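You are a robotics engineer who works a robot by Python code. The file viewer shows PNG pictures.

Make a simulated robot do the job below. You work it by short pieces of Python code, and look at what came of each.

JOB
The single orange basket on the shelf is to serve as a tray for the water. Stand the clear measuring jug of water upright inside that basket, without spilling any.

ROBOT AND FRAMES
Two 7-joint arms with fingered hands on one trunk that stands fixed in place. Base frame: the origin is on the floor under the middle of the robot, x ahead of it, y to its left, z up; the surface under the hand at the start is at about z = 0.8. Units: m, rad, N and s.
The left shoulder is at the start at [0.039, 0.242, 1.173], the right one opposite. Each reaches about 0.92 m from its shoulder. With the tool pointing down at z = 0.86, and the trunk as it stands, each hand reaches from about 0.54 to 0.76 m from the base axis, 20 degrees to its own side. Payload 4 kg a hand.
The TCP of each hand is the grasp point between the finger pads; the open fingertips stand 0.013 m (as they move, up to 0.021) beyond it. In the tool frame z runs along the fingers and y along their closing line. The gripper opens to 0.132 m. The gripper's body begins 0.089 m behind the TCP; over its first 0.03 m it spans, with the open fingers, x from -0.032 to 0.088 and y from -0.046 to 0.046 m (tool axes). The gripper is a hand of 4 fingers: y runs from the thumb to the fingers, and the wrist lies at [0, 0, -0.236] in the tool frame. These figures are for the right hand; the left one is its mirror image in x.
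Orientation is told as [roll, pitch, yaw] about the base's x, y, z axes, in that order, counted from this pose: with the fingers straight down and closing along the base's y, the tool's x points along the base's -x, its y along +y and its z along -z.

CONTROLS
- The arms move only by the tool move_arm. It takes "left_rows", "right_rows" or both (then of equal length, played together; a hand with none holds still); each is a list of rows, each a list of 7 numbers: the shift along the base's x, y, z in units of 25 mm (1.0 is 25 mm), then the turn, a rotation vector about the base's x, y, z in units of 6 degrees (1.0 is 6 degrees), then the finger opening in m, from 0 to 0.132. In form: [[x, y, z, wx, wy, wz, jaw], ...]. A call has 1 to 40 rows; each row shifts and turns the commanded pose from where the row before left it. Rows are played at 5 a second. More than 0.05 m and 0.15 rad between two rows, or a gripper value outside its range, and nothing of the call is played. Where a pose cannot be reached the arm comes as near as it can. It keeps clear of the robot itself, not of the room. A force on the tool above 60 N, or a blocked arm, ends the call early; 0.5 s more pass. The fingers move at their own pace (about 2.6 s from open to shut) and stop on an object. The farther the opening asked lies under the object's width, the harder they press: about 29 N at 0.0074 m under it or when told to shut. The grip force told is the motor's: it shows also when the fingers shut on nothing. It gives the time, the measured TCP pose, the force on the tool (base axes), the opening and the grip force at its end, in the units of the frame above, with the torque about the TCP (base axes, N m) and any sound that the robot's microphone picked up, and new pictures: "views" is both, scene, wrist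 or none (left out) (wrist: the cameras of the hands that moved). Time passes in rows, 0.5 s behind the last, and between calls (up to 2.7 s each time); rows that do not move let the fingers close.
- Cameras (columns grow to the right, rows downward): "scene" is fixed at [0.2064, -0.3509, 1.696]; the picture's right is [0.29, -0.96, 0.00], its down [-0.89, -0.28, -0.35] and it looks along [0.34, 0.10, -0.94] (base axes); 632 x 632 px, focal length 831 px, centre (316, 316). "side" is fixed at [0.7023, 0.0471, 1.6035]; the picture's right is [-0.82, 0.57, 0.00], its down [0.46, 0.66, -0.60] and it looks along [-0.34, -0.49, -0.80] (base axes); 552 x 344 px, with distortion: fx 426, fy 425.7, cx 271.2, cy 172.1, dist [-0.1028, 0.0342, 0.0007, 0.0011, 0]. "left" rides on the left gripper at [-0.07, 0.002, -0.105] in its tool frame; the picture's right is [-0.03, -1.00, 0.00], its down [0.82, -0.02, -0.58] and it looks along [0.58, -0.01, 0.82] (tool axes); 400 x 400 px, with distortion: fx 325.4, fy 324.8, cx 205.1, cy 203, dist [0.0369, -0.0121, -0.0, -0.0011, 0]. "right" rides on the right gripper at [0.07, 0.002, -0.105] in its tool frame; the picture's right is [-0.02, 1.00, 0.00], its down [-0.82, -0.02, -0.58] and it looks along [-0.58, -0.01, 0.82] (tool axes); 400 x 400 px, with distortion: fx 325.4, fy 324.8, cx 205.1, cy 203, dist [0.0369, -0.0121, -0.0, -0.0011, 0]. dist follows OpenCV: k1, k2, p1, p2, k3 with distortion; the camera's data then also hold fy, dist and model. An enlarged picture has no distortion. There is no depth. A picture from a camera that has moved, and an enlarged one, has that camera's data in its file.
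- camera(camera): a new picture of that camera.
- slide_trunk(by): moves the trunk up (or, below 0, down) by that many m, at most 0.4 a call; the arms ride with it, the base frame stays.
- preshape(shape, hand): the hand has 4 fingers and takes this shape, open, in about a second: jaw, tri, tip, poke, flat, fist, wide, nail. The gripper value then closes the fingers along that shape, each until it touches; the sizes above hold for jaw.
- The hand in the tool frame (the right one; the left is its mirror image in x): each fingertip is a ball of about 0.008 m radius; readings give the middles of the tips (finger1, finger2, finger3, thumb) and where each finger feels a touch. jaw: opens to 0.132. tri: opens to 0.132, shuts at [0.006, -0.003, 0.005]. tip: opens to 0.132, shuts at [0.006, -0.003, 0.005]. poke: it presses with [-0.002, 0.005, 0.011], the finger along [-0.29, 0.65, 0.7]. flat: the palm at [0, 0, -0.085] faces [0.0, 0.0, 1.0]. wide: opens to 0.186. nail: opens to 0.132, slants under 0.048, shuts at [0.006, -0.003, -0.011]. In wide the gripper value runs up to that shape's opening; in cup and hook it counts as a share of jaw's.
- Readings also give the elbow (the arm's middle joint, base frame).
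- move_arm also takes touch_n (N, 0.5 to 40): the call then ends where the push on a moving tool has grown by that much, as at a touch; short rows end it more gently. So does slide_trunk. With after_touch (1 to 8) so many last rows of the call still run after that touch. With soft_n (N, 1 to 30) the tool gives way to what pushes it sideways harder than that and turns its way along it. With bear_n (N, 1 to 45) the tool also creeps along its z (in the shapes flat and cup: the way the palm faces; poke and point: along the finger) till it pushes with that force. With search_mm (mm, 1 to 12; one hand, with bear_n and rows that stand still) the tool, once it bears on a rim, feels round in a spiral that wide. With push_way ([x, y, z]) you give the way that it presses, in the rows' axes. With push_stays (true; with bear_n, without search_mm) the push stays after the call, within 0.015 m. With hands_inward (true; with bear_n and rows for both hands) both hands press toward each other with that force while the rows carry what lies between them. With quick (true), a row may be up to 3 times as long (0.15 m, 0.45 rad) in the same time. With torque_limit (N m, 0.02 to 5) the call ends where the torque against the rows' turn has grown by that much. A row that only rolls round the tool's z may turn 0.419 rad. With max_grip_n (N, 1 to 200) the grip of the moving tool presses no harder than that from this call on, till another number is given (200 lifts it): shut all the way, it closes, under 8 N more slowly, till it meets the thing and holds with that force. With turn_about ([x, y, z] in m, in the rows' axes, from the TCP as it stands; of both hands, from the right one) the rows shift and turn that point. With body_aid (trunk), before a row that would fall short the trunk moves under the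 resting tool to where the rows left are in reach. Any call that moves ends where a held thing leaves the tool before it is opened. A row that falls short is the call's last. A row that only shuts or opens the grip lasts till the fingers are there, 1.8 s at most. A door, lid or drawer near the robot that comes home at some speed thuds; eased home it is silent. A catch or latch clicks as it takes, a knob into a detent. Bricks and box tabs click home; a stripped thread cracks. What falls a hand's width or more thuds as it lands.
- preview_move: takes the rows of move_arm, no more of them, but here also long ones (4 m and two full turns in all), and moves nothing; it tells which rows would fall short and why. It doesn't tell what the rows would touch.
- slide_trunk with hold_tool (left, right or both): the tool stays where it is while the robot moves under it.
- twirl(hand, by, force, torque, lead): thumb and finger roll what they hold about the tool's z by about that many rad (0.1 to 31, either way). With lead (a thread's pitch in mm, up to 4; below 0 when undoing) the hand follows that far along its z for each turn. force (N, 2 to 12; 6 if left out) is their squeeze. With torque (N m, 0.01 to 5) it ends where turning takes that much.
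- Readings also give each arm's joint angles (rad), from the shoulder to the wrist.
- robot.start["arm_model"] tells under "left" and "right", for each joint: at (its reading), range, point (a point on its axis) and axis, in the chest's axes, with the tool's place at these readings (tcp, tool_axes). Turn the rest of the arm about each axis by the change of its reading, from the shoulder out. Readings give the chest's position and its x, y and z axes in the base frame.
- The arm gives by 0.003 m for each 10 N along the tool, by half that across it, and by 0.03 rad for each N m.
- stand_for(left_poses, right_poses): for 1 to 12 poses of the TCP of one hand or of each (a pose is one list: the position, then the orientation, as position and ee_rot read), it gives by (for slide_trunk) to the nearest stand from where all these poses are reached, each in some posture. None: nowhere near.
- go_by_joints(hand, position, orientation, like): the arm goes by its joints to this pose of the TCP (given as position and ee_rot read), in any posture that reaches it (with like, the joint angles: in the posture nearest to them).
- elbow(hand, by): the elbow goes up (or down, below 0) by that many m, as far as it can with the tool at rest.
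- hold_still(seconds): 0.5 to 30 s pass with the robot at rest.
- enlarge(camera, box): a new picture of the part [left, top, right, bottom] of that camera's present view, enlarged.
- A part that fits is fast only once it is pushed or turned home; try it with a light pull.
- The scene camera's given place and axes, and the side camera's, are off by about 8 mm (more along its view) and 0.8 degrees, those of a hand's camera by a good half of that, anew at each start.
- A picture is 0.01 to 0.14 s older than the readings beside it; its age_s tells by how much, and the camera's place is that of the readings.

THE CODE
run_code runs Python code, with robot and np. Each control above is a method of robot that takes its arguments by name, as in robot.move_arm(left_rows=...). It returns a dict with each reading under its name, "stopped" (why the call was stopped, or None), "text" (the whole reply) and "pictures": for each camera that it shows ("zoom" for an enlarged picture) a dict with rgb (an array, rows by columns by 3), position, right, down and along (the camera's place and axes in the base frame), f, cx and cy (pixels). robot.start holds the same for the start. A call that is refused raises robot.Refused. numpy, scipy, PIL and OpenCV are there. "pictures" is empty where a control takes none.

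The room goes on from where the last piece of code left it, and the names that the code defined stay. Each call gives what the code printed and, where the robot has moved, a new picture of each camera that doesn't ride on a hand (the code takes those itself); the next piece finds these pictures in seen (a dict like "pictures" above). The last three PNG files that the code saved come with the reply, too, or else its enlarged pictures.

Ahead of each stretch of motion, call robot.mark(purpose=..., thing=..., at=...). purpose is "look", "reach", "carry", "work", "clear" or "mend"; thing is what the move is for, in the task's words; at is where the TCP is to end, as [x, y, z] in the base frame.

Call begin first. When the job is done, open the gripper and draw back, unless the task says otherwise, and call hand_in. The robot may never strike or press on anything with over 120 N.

Request:
begin()

```text
The code runs in /workdir/runs/start0.
t: 0.0
left_position: [0.4673, -0.0648, 1.1172]
left_ee_rot: [0.0, 0.001, 0.001]
left_contact_force: [0.7, -0.3, -0.5]
left_wrist_torque: [0.02, -0.02, 0.0]
left_opening: 0.1318
left_grip_force: 0.1
left_shape: jaw
left_fingertips: [[-0.0178, 0.0736, 0.0048], [0.0182, 0.0743, 0.0044], [0.0178, -0.0733, 0.0045], [-0.0179, -0.0741, 0.0048]]
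left_joint angles: [1.82, 0.058, -1.258, 1.417, -1.44, 1.911, -0.161]
left_elbow: [0.3852, 0.2362, 1.2424]
right_position: [0.4305, -0.4727, 1.1186]
right_ee_rot: [0.0, 0.002, 0.001]
right_contact_force: [0.2, 0.0, 1.4]
right_wrist_torque: [-0.01, -0.01, 0.0]
right_opening: 0.1319
right_grip_force: 0.0
right_shape: jaw
right_fingertips: [[0.0176, 0.0737, 0.0049], [-0.0183, 0.0746, 0.0054], [-0.0176, -0.074, 0.0053], [0.018, -0.0736, 0.0048]]
right_joint angles: [-0.075, 2.339, 0.033, 1.728, -0.826, 1.337, 1.71]
right_elbow: [0.107, -0.4968, 1.4111]
trunk travel left (down, up): [-0.4, 0.355]
chest position: [0.0211, -0.0008, 1.1723]
chest axes: [[0.9971, 0.0002, -0.0755], [-0.0002, 1.0, 0.0001], [0.0755, 0.0, 0.9971]]
at 0 s; pictures: scene, side
```

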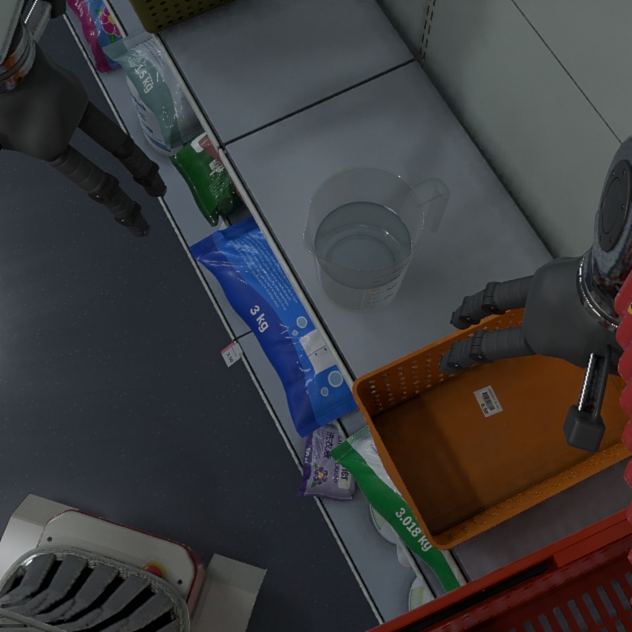

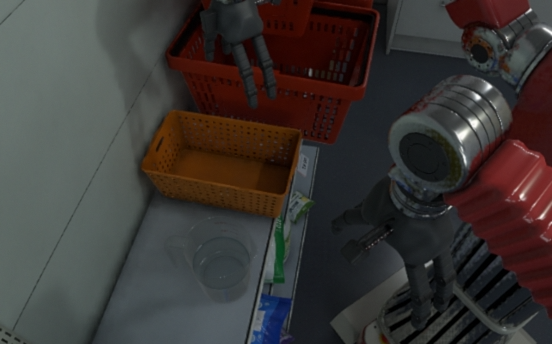

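```python
import numpy as np, cv2
from PIL import Image
print(robot.start.keys())
for k,p in robot.start['pictures'].items():
    print(k,{a:(b if a!='rgb' else b.shape) for a,b in p.items()})
print(robot.start['arm_model'])
z1=robot.enlarge(camera='scene',box=[280,140,480,340])
z2=robot.enlarge(camera='side',box=[140,190,290,340])
z3=robot.enlarge(camera='side',box=[120,80,320,240])
for z in (z1,z2,z3):
    p=z['pictures']['zoom'];print({a:(b if a!='rgb' else b.shape) for a,b in p.items()})
for i,z in enumerate((z1,z2,z3)):
    Image.fromarray(z['pictures']['zoom']['rgb']).save(f'z{i}.png')
```

```text
dict_keys(['stopped', 'text', 't', 'left_position', 'left_ee_rot', 'left_contact_force', 'left_wrist_torque', 'left_opening', 'left_grip_force', 'left_shape', 'left_fingertips', 'left_joint angles', 'left_elbow', 'right_position', 'right_ee_rot', 'right_contact_force', 'right_wrist_torque', 'right_opening', 'right_grip_force', 'right_shape', 'right_fingertips', 'right_joint angles', 'right_elbow', 'trunk travel left (down, up)', 'chest position', 'chest axes', 'pictures', 'arm_model'])
scene {'position': array([ 0.2064, -0.3509,  1.696 ]), 'right': array([ 0.295 , -0.9555,  0.    ]), 'down': array([-0.8937, -0.2759, -0.3538]), 'along': array([ 0.3381,  0.1044, -0.9353]), 'f': 830.7, 'cx': 316.0, 'cy': 316.0, 'age_s': 0.101, 'rgb': (632, 632, 3)}
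right {'position': array([ 0.3601, -0.471 ,  1.2218]), 'right': array([2.540e-02, 9.997e-01, 4.000e-04]), 'down': array([ 0.8167, -0.021 ,  0.5767]), 'along': array([ 0.5765, -0.0143, -0.817 ]), 'f': 325.4, 'cx': 205.1, 'cy': 203.0, 'fy': 324.8, 'dist': array([ 0.0369, -0.0121, -0.    , -0.0011,  0.    ]), 'model': 'radial', 'age_s': 0.087, 'rgb': (400, 400, 3)}
left {'position': array([ 0.5374, -0.0607,  1.2227]), 'right': array([ 2.610e-02, -9.997e-01,  3.000e-04]), 'down': array([-0.8153, -0.021 ,  0.5787]), 'along': array([-0.5785, -0.0153, -0.8156]), 'f': 325.4, 'cx': 205.1, 'cy': 203.0, 'fy': 324.8, 'dist': array([ 0.0369, -0.0121, -0.    , -0.0011,  0.    ]), 'model': 'radial', 'age_s': 0.115, 'rgb': (400, 400, 3)}
side {'position': array([0.7023, 0.0471, 1.6035]), 'right': array([-0.8229,  0.5682,  0.    ]), 'down': array([ 0.4556,  0.6599, -0.5975]), 'along': array([-0.3395, -0.4917, -0.8019]), 'f': 426.0, 'cx': 271.2, 'cy': 172.1, 'fy': 425.7, 'dist': array([-0.1028,  0.0342,  0.0007,  0.0011,  0.    ]), 'model': 'radial', 'age_s': 0.09, 'rgb': (344, 552, 3)}
{'left': {'at': [1.81968, 0.0576, -1.25908, 1.41773, -1.43955, 1.91166, -0.1604], 'range': [[-1.15192, 2.96706], [-0.40143, 2.56563], [-2.56563, 2.56563], [0.03491, 2.51327], [-2.86234, 2.86234], [-2.00713, 2.00713], [-3.00197, 3.00197]], 'point': [[0.0189, 0.1705, 0.0014], [0.0189, 0.2425, 0.0014], [0.1215, 0.2486, 0.0276], [0.3603, 0.2335, 0.0982], [0.4029, 0.1425, 0.1403], [0.4307, -0.0639, 0.2168], [0.4349, -0.0639, 0.162]], 'axis': [[0.0, -1.0, 0.0001], [-0.247, 0.0001, 0.969], [-0.9674, -0.0575, -0.2466], [0.2522, -0.3063, -0.9179], [-0.1251, 0.9303, -0.3448], [0.9843, 0.16, 0.0745], [-0.0755, 0.0001, 0.9971]], 'slides': [False, False, False, False, False, False, False], 'tcp': [0.4486, -0.064, -0.0188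], 'tool_axes': [[-0.9971, -0.0002, -0.0755], [-0.0002, 1.0, -0.0001], [0.0755, -0.0001, -0.9971]]}, 'right': {'at': [-0.07592, 2.33909, 0.03368, 1.72805, -0.82641, 1.33675, 1.7106], 'range': [[-1.15192, 2.96706], [-0.40143, 2.56563], [-2.56563, 2.56563], [0.03491, 2.51327], [-2.86234, 2.86234], [-2.00713, 2.00713], [-3.00197, 3.00197]], 'point': [[0.0189, -0.1704, 0.0015], [0.0189, -0.2423, 0.0015], [0.0244, -0.3186, 0.075], [0.0681, -0.4958, 0.245], [0.1767, -0.5035, 0.2492], [0.3937, -0.4733, 0.214], [0.3979, -0.4733, 0.1592]], 'axis': [[0.0, -1.0, 0.0001], [-0.9972, 0.0, 0.075], [0.0521, -0.719, 0.693], [0.0203, 0.6946, 0.7191], [0.9779, 0.1357, -0.1587], [-0.1391, 0.9902, -0.0104], [0.0753, 0.0001, -0.9972]], 'slides': [False, False, False, False, False, False, False], 'tcp': [0.4115, -0.4733, -0.0217], 'tool_axes': [[-0.9972, -0.0002, -0.0753], [-0.0002, 1.0, 0.0001], [0.0753, 0.0001, -0.9972]]}}
{'position': array([ 0.2064, -0.3509,  1.696 ]), 'right': array([ 0.295 , -0.9555,  0.    ]), 'down': array([-0.8937, -0.2759, -0.3538]), 'along': array([ 0.3381,  0.1044, -0.9353]), 'f': 2625.0, 'cx': 113.8, 'cy': 556.2, 'age_s': 0.101, 'rgb': (632, 632, 3)}
{'position': array([0.7023, 0.0471, 1.6035]), 'right': array([-0.8229,  0.5682,  0.    ]), 'down': array([ 0.4556,  0.6599, -0.5975]), 'along': array([-0.3395, -0.4917, -0.8019]), 'f': 957.1, 'cx': 405.7, 'cy': -40.4, 'age_s': 0.09, 'rgb': (347, 552, 3)}
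{'position': array([0.7023, 0.0471, 1.6035]), 'right': array([-0.8229,  0.5682,  0.    ]), 'down': array([ 0.4556,  0.6599, -0.5975]), 'along': array([-0.3395, -0.4917, -0.8019]), 'f': 906.0, 'cx': 387.6, 'cy': 199.8, 'age_s': 0.09, 'rgb': (347, 552, 3)}
at 0 s; pictures: z0.png, z1.png, z2.png
```

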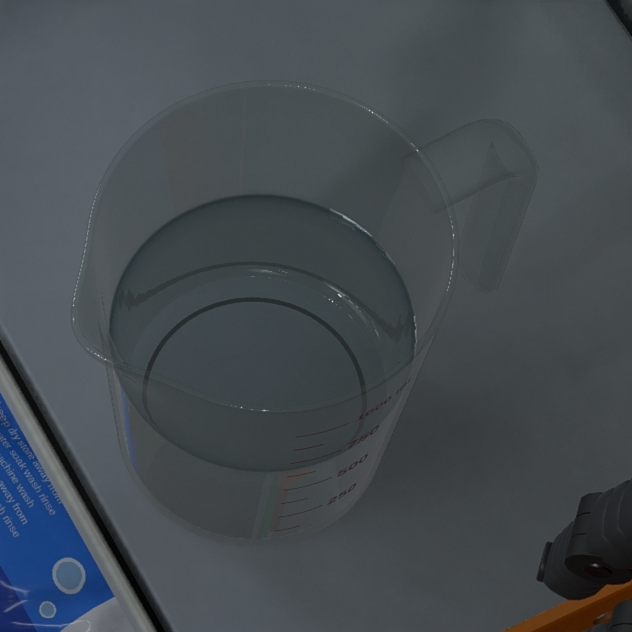

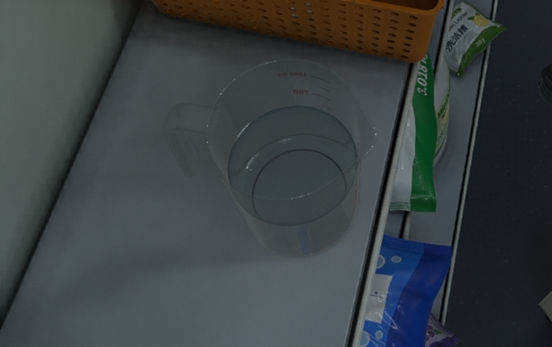

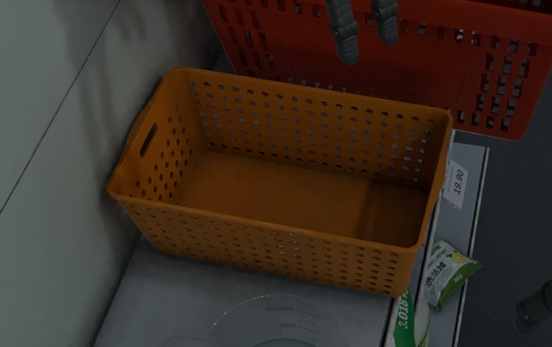

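```python
S=robot.start['pictures']
def up(a,s): return Image.fromarray(a).resize((int(a.shape[1]*s),int(a.shape[0]*s)),Image.LANCZOS)
def gam(a,g=0.6): return (255*(a/255.)**g).astype(np.uint8)
l=robot.camera(camera='left')['pictures']['left']; r=robot.camera(camera='right')['pictures']['right']
up(gam(np.hstack([l['rgb'],r['rgb']])),2).save('hands.png')
up(gam(S['side']['rgb']),2.5).save('side.png')
up(gam(S['scene']['rgb']),2).save('scene.png')
```

```text
at 0 s; pictures: hands.png, side.png, scene.png
```

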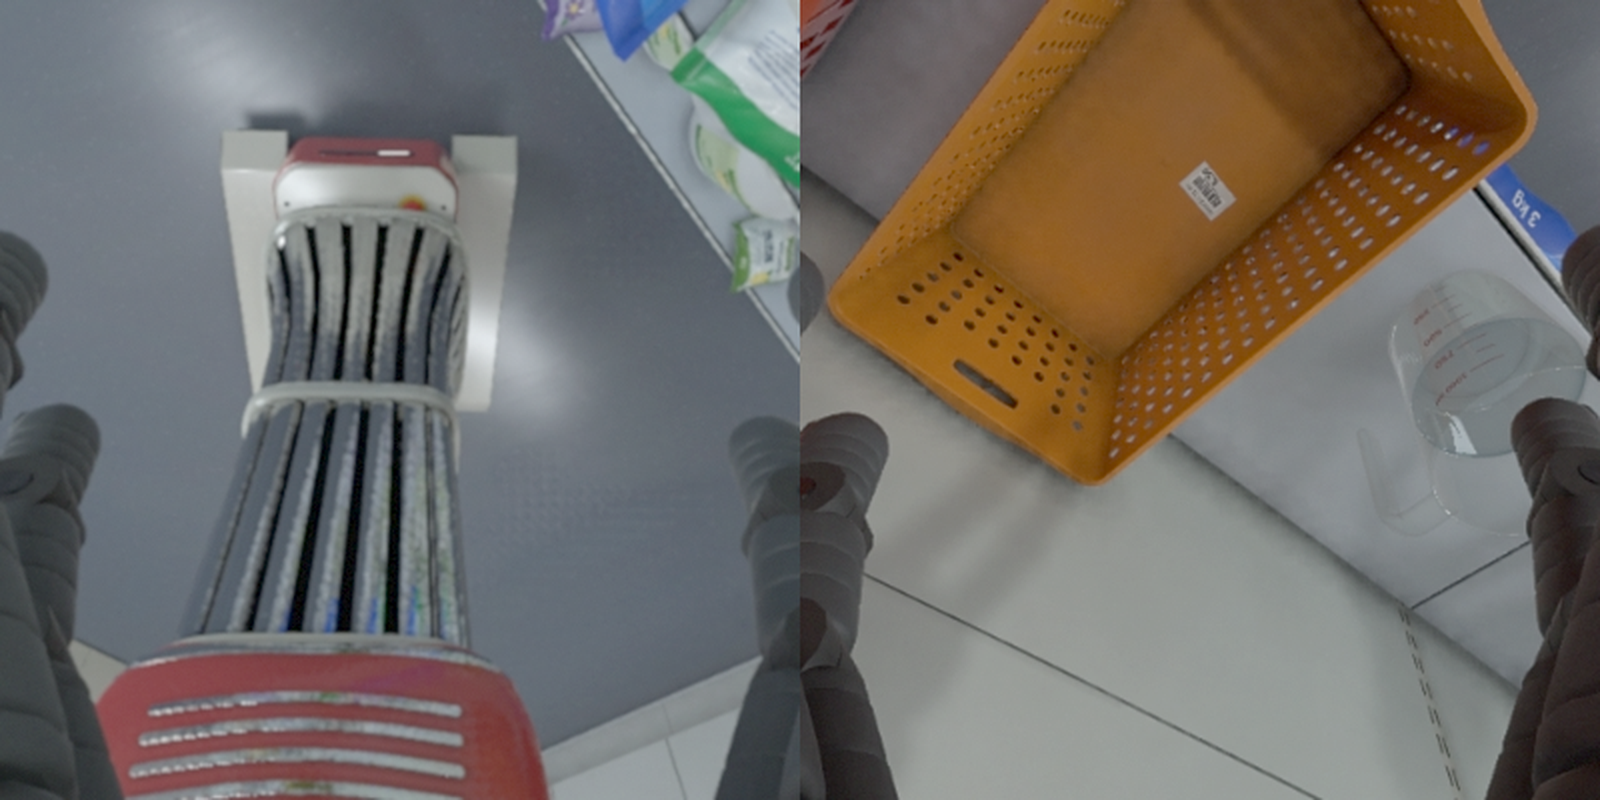

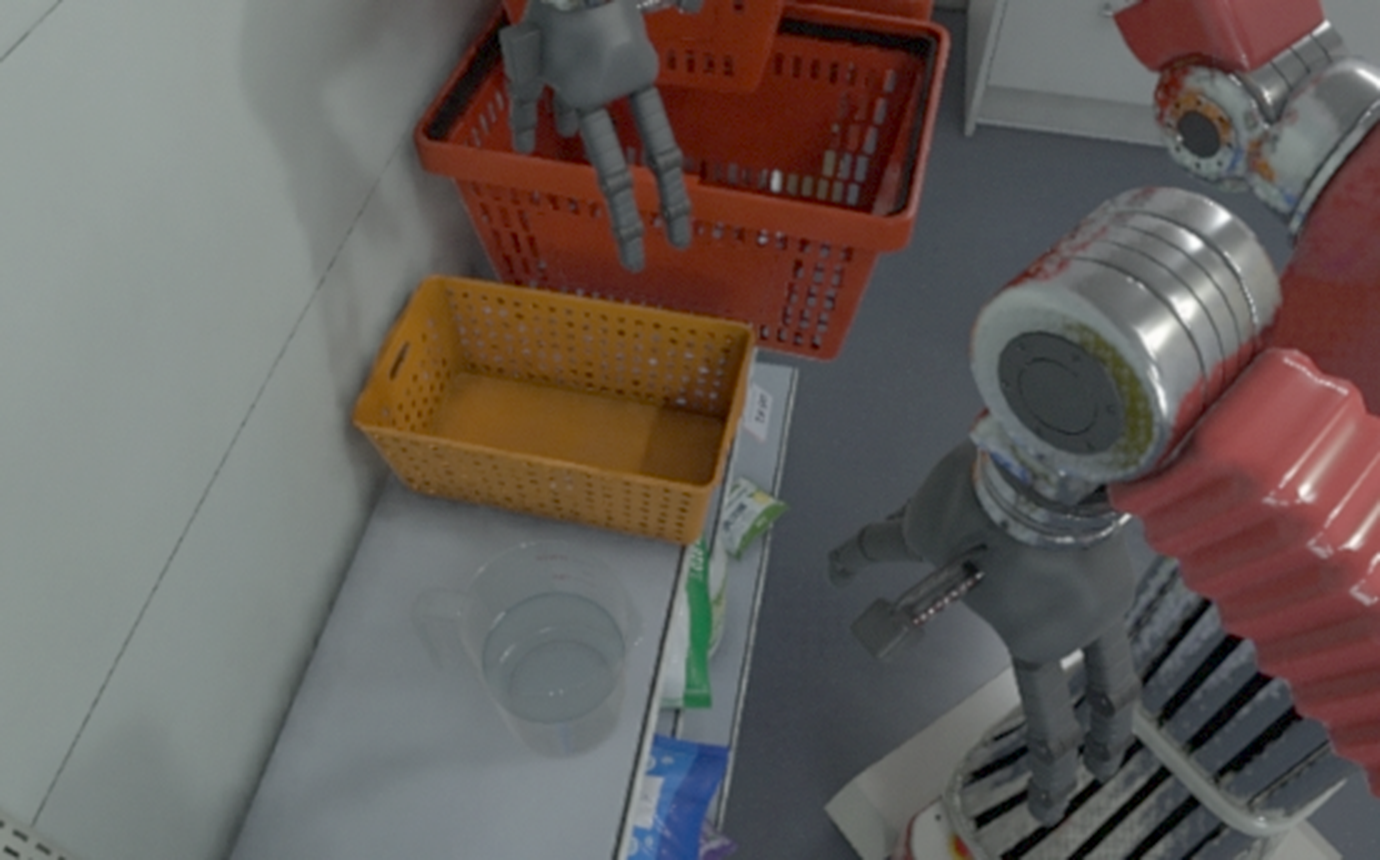

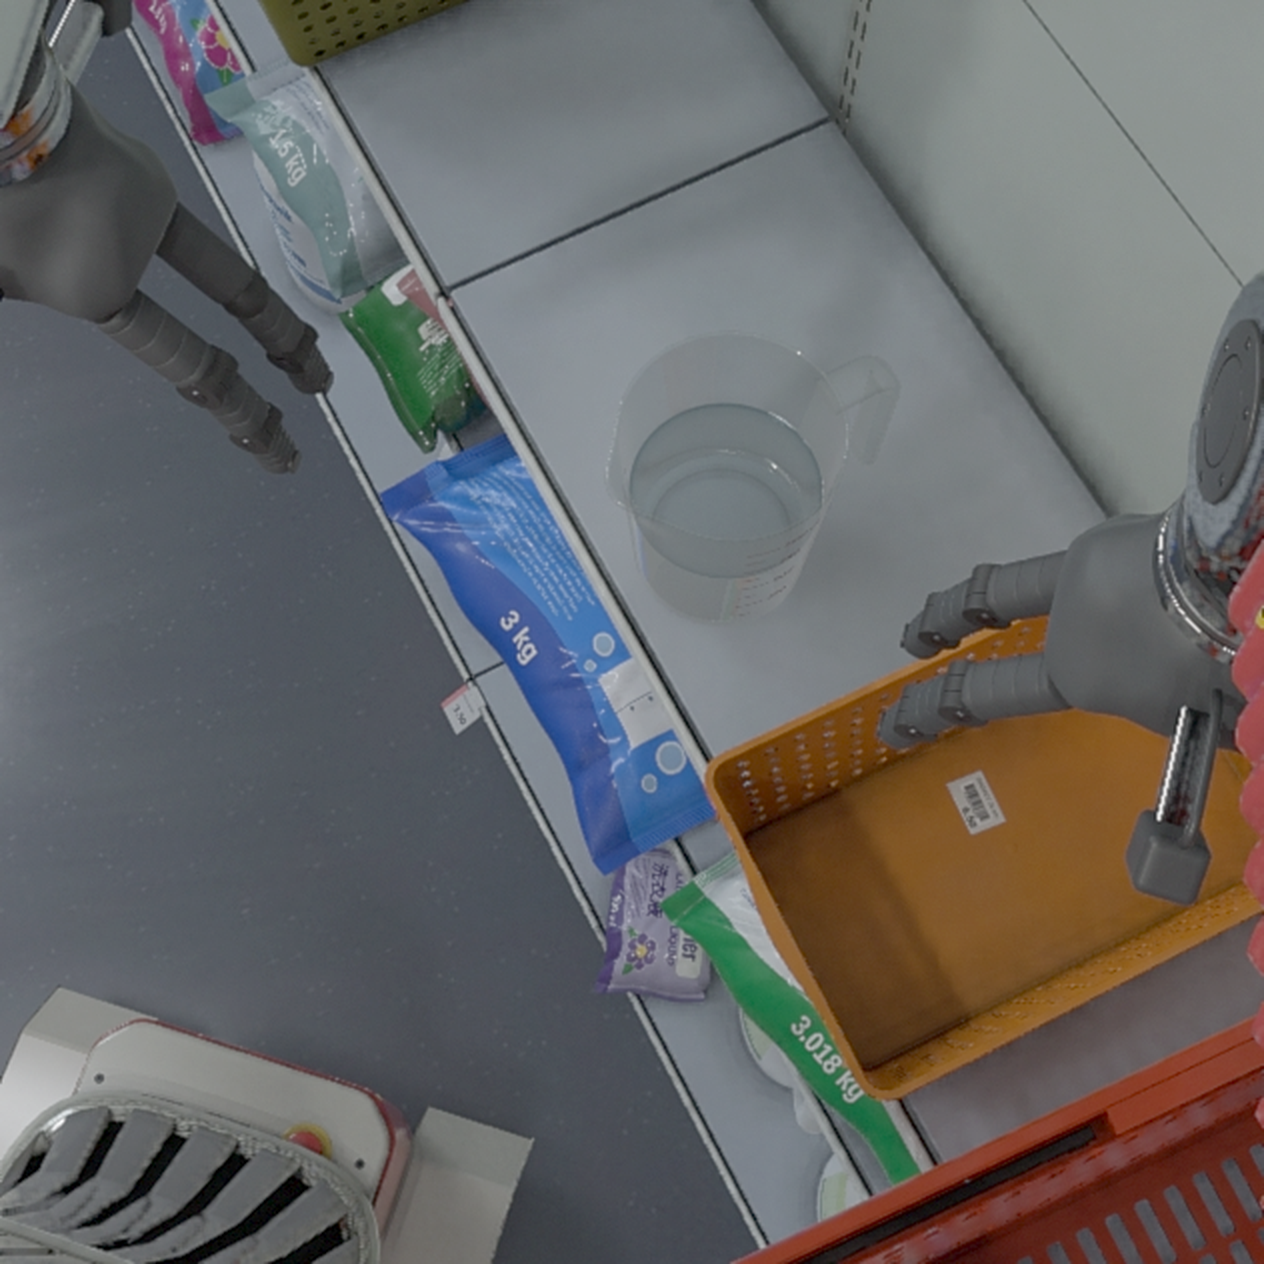

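```python
def K(p): return np.array([[p['f'],0,p['cx']],[0,p.get('fy',p['f']),p['cy']],[0,0,1.]])
def Rm(p): return np.array([p['right'],p['down'],p['along']])
def ray(p,uv):
    d=np.array(p.get('dist',np.zeros(5)),float)
    n=cv2.undistortPoints(np.array([[uv]],float),K(p),d)[0,0]
    v=Rm(p).T@np.array([n[0],n[1],1]); return np.array(p['position']),v/np.linalg.norm(v)
def proj(p,P):
    P=np.atleast_2d(P).astype(float); c=(P-p['position'])@Rm(p).T
    d=np.array(p.get('dist',np.zeros(5)),float)
    return cv2.projectPoints(c,np.zeros(3),np.zeros(3),K(p),d)[0][:,0]
def tri(obs):
    A=np.zeros((3,3));b=np.zeros(3)
    for p,uv in obs:
        o,v=ray(p,uv);M=np.eye(3)-np.outer(v,v);A+=M;b+=M@o
    X=np.linalg.solve(A,b)
    return X.round(4),[np.round(proj(p,X)[0]-uv,1) for p,uv in obs]
def onz(p,uv,z):
    o,v=ray(p,uv);return (o+v*(z-o[2])/v[2]).round(4)
sc,sd,rh=S['scene'],S['side'],r
A=lambda u,v:np.array([u,v])/2-0.25
B=lambda u,v:np.array([u,v])/2.5-0.3
C=lambda u,v:np.array([u-800,v])/2-0.25
print('FL',tri([(sc,A(712,768)),(sd,B(713,488)),(rh,C(1531,115))]))
print('FR',tri([(sc,A(882,1094)),(sd,B(751,328))]))
print('BL',tri([(sd,B(360,418)),(rh,C(1092,481))]))
print('BR',tri([(sd,B(432,280)),(rh,C(832,305))]))
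print('label',tri([(sc,A(976,802)),(rh,C(1208,191))]))
print('floor FL',tri([(sc,A(745,835)),(rh,C(1411,80))]))
print('seam back',tri([(sc,A(832,120)),(rh,C(1410,608))]))
for z in (0.78,0.8):
  print(z,[onz(sc,A(*q),z) for q in [(832,120),(450,290),(1105,515),(705,780),(910,1100),(745,835),(866,1068)]])
```

```text
FL (array([ 0.4262, -0.3227,  0.909 ]), [array([-1.,  8.]), array([-5. ,  0.3]), array([ 9. , -0.4])])
FR (array([ 0.3028, -0.4325,  0.9216]), [array([-6.6,  2.8]), array([-2.8, -1. ])])
BL (array([ 0.6221, -0.5439,  0.9169]), [array([-3.5, -2.7]), array([ 5.4, -5.1])])
BR (array([ 0.5002, -0.6562,  0.9167]), [array([-3.3, -3.3]), array([ 9.4, -6.2])])
label (array([ 0.5241, -0.4769,  0.6883]), [array([-0.2,  1.3]), array([0.1, 1.1])])
floor FL (array([ 0.437 , -0.3467,  0.7725]), [array([0.2, 4.1]), array([0.9, 3.9])])
seam back (array([ 0.9283, -0.2726,  0.7832]), [array([ 4., -2.]), array([ 2.2, -1.8])])
0.78 [array([ 0.9262, -0.268 ,  0.78  ]), array([ 0.7268, -0.0681,  0.78  ]), array([ 0.6947, -0.4997,  0.78  ]), array([ 0.4638, -0.3147,  0.78  ]), array([ 0.3267, -0.4685,  0.78  ]), array([ 0.4397, -0.3452,  0.78  ]), array([ 0.3359, -0.442 ,  0.78  ])]
0.8 [array([ 0.9105, -0.2698,  0.8   ]), array([ 0.7154, -0.0743,  0.8   ]), array([ 0.684 , -0.4964,  0.8   ]), array([ 0.4582, -0.3155,  0.8   ]), array([ 0.3241, -0.4659,  0.8   ]), array([ 0.4346, -0.3453,  0.8   ]), array([ 0.333, -0.44 ,  0.8  ])]
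at 0 s; pictures: none, as the robot has not moved
```

```python
from scipy.spatial.transform import Rotation as Rot
from PIL import ImageDraw
R0=np.diag([-1.,1,-1])
def Rtool(rpy): return Rot.from_euler('xyz',rpy).as_matrix()@R0
def tips(st,h): return np.array(st[h+'_position'])+np.array(st[h+'_fingertips'])@Rtool(st[h+'_ee_rot']).T
TL,TR=tips(robot.start,'left'),tips(robot.start,'right')
print(TL,TR)
print(proj(sc,TL),proj(sc,TR),proj(sd,TL),proj(sd,TR))
def zoom(cam,box): return robot.enlarge(camera=cam,box=box)['pictures']['zoom']
def show(p,pts=None,name='o.png',g=0.6,s=1,rad=None,lines=None):
    im=up(gam(p['rgb'],g),s);d=ImageDraw.Draw(im)
    if pts is not None:
        for P in pts:
            u,v=(proj(p,P)[0]+0.5)*s-0.5
            rr=2 if rad is None else rad*p['f']*s/((np.array(P)-p['position'])@p['along'])
            d.ellipse([u-rr,v-rr,u+rr,v+rr],outline=(0,255,0))
    if lines is not None:
        for L in lines:
            q=(proj(p,L)+0.5)*s-0.5
            for a in q: d.point(tuple(a),fill=(255,0,0))
    if name: im.save(name)
    return im
za=zoom('scene',[90,150,200,260]);zb=zoom('scene',[410,280,520,390])
zc=zoom('side',[190,30,300,120]);zd=zoom('side',[320,200,470,340])
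a=show(za,TL,None,rad=.008);b=show(zb,TR,None,rad=.008)
Image.fromarray(np.hstack([a,b])).save('a.png')
show(zc,TR,'b.png',s=2,rad=.008);show(zd,TL,'c.png',s=2,rad=.008)
```

```text
[[ 0.48502158  0.00881776  1.1123822 ]
 [ 0.44902132  0.00948176  1.1128182 ]
 [ 0.44956882 -0.13811777  1.1127178 ]
 [ 0.48526928 -0.13888207  1.1123821 ]] [[ 0.41281654 -0.39901765  1.11373521]
 [ 0.44871455 -0.39808175  1.11316341]
 [ 0.44816336 -0.54668237  1.11326481]
 [ 0.41256404 -0.54631797  1.11383601]]
[[ -4.59854422 142.20607734]
 [-24.68544097 178.69955548]
 [147.83571275 226.9691915 ]
 [165.08595814 189.01748249]] [[461.68823285 363.44949561]
 [471.6440674  319.56314751]
 [670.00493357 376.45185104]
 [662.29767271 421.81223754]] [[406.06439485 317.24252651]
 [427.95877592 300.18385801]
 [347.65409386 213.65370946]
 [326.62670213 226.65776475]] [[262.09700313  92.33803656]
 [244.2968118  101.43472474]
 [201.20837559  54.96432981]
 [218.09248342  47.86813238]]
at 0 s; pictures: a.png, b.png, c.png
```

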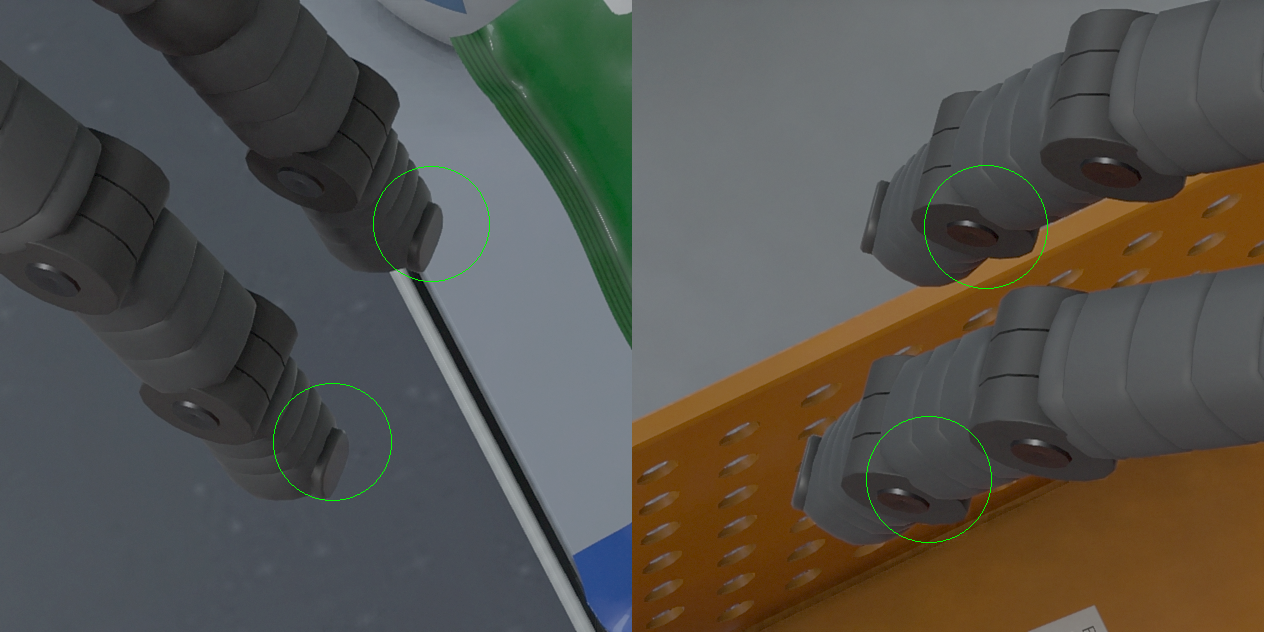

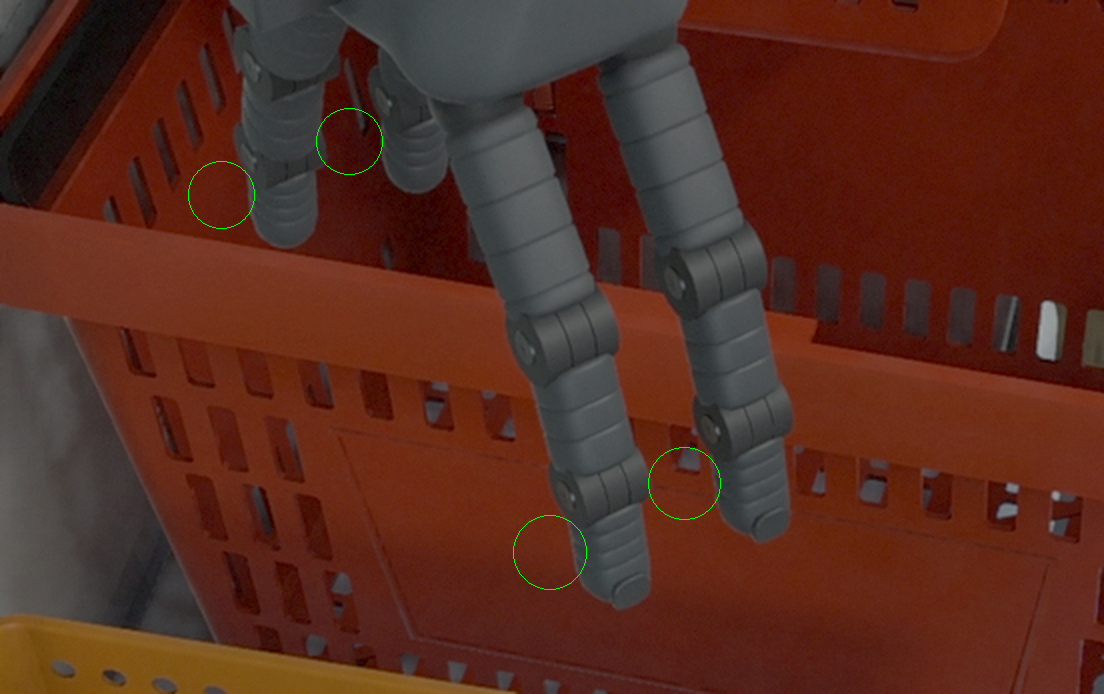

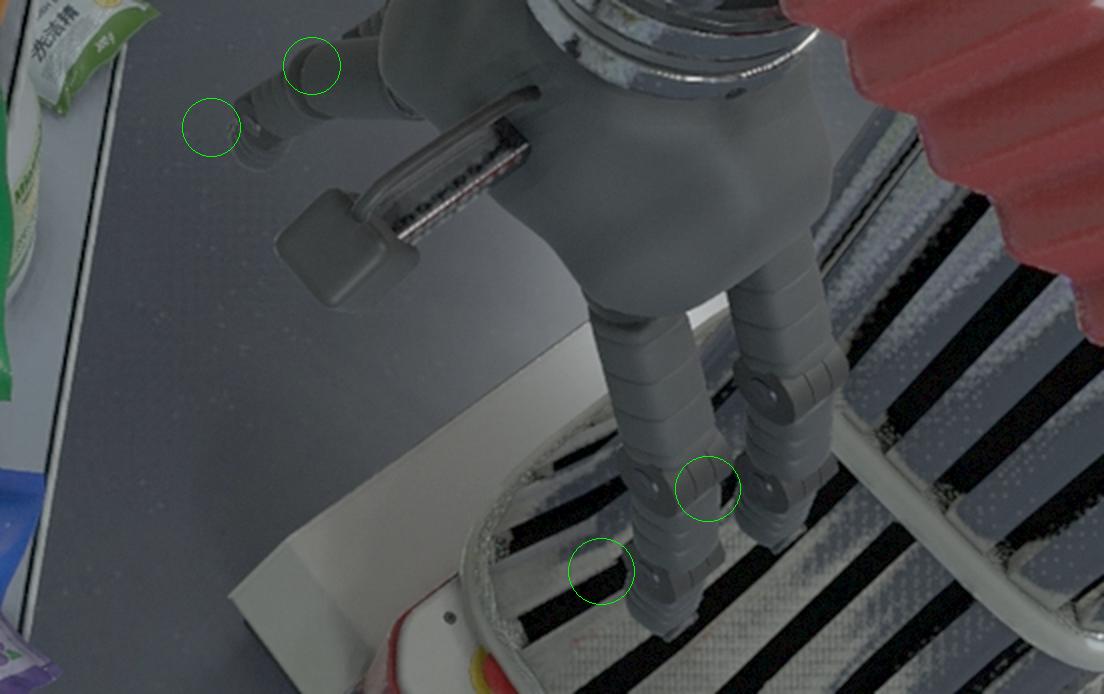

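```python
ze=zoom('scene',[332,300,632,600]); zf=zoom('right',[0,0,400,260]); zg=zoom('right',[260,110,400,290]); zh=zoom('side',[130,100,320,230])
print(zf['rgb'].shape,zg['rgb'].shape,zh['rgb'].shape)
show(ze,None,'a.png',s=2);show(zf,None,'b.png',s=3);show(zh,None,'c.png',s=2.5)
```

```text
(400, 400, 3) (400, 400, 3) (347, 552, 3)
at 0 s; pictures: a.png, b.png, c.png
```

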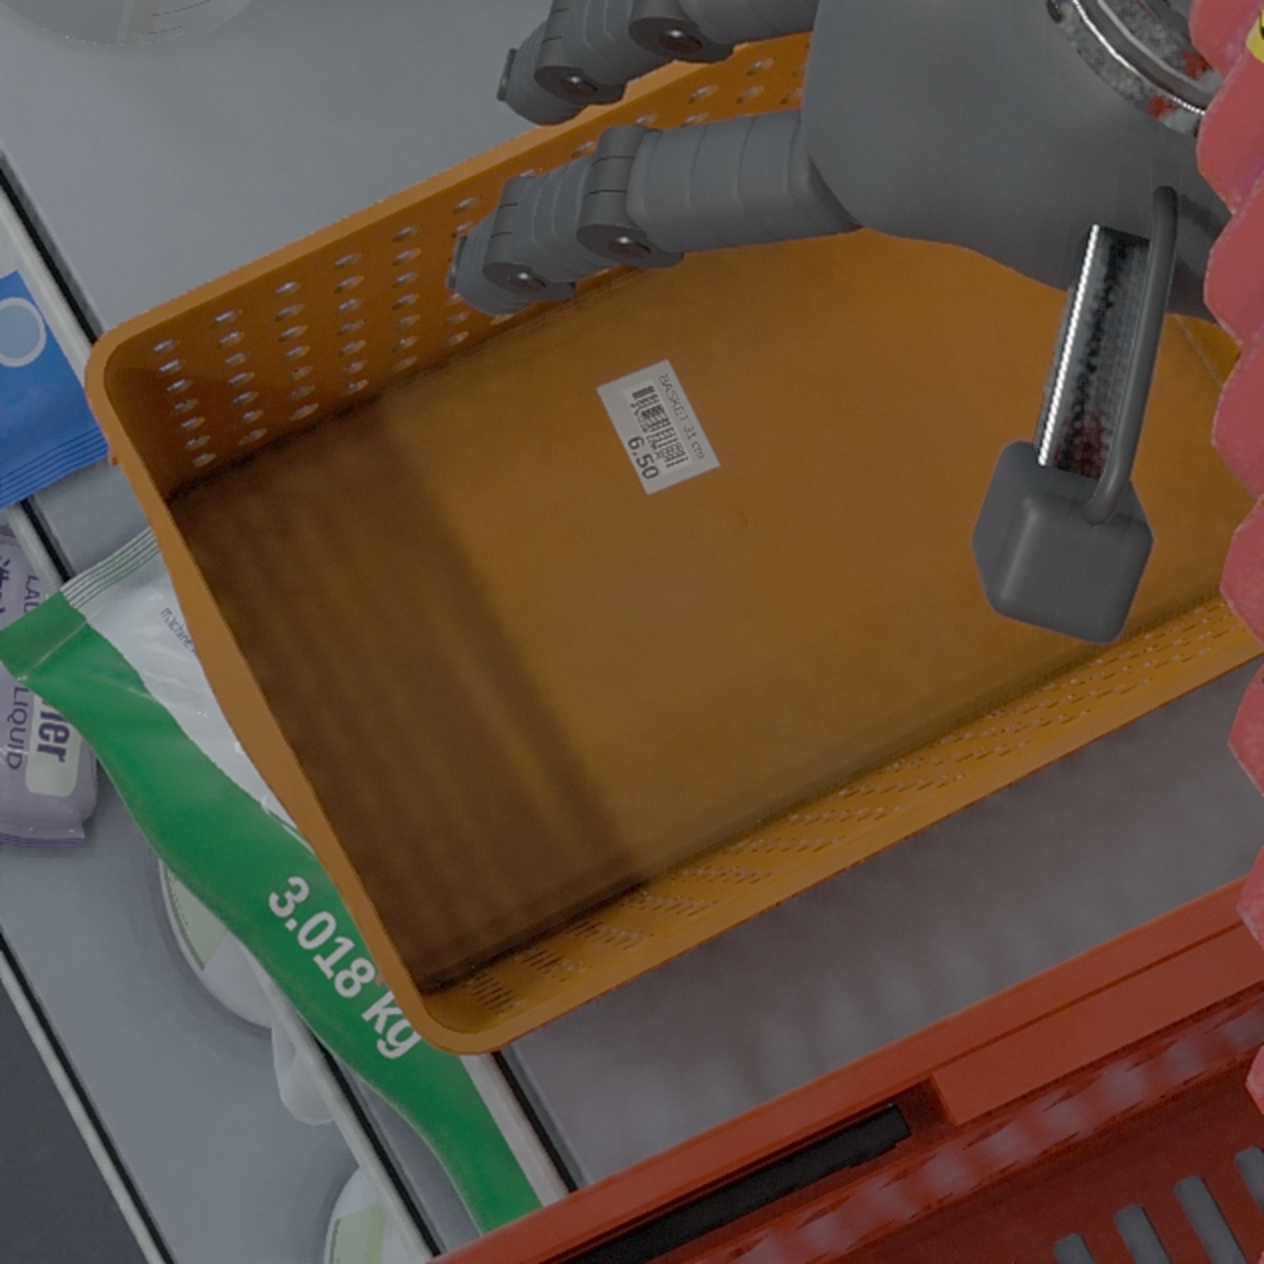

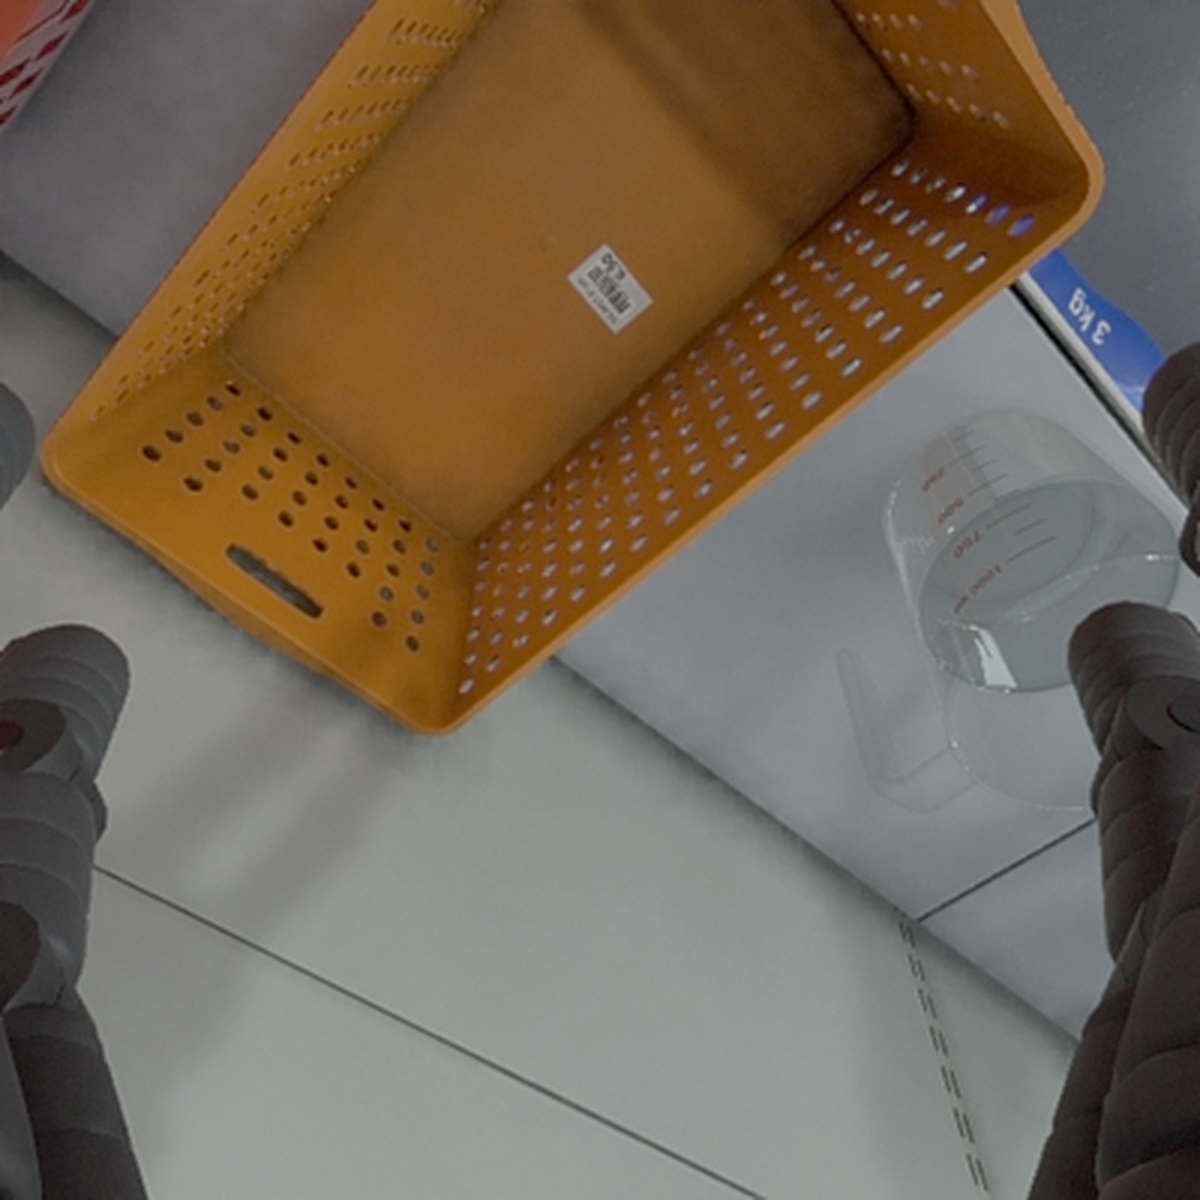

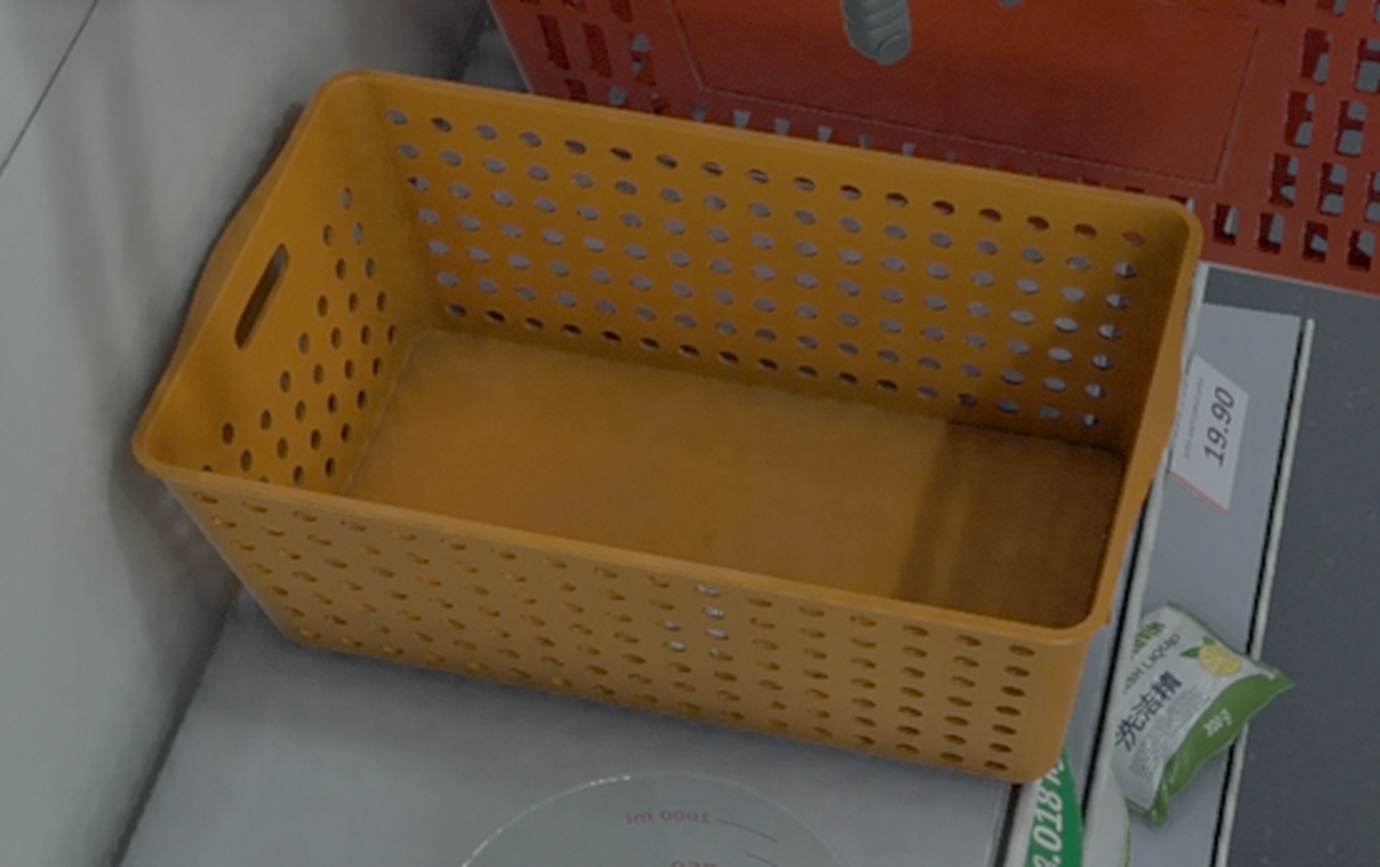

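```python
def con(p,lo=None,hi=None):
    a=p['rgb'].astype(float); 
    if lo is None: lo,hi=np.percentile(a,[3,97])
    q=dict(p);q['rgb']=np.clip((a-lo)/(hi-lo)*235+10,0,255).astype(np.uint8);return q
j1=zoom('scene',[290,155,460,325]); j2=zoom('side',[155,205,275,315]); 
show(con(j1),None,'a.png',g=1,s=2);show(con(j2),None,'b.png',g=1,s=3);show(con(zg),None,'c.png',g=1,s=3)
```

```text
at 0 s; pictures: a.png, b.png, c.png
```

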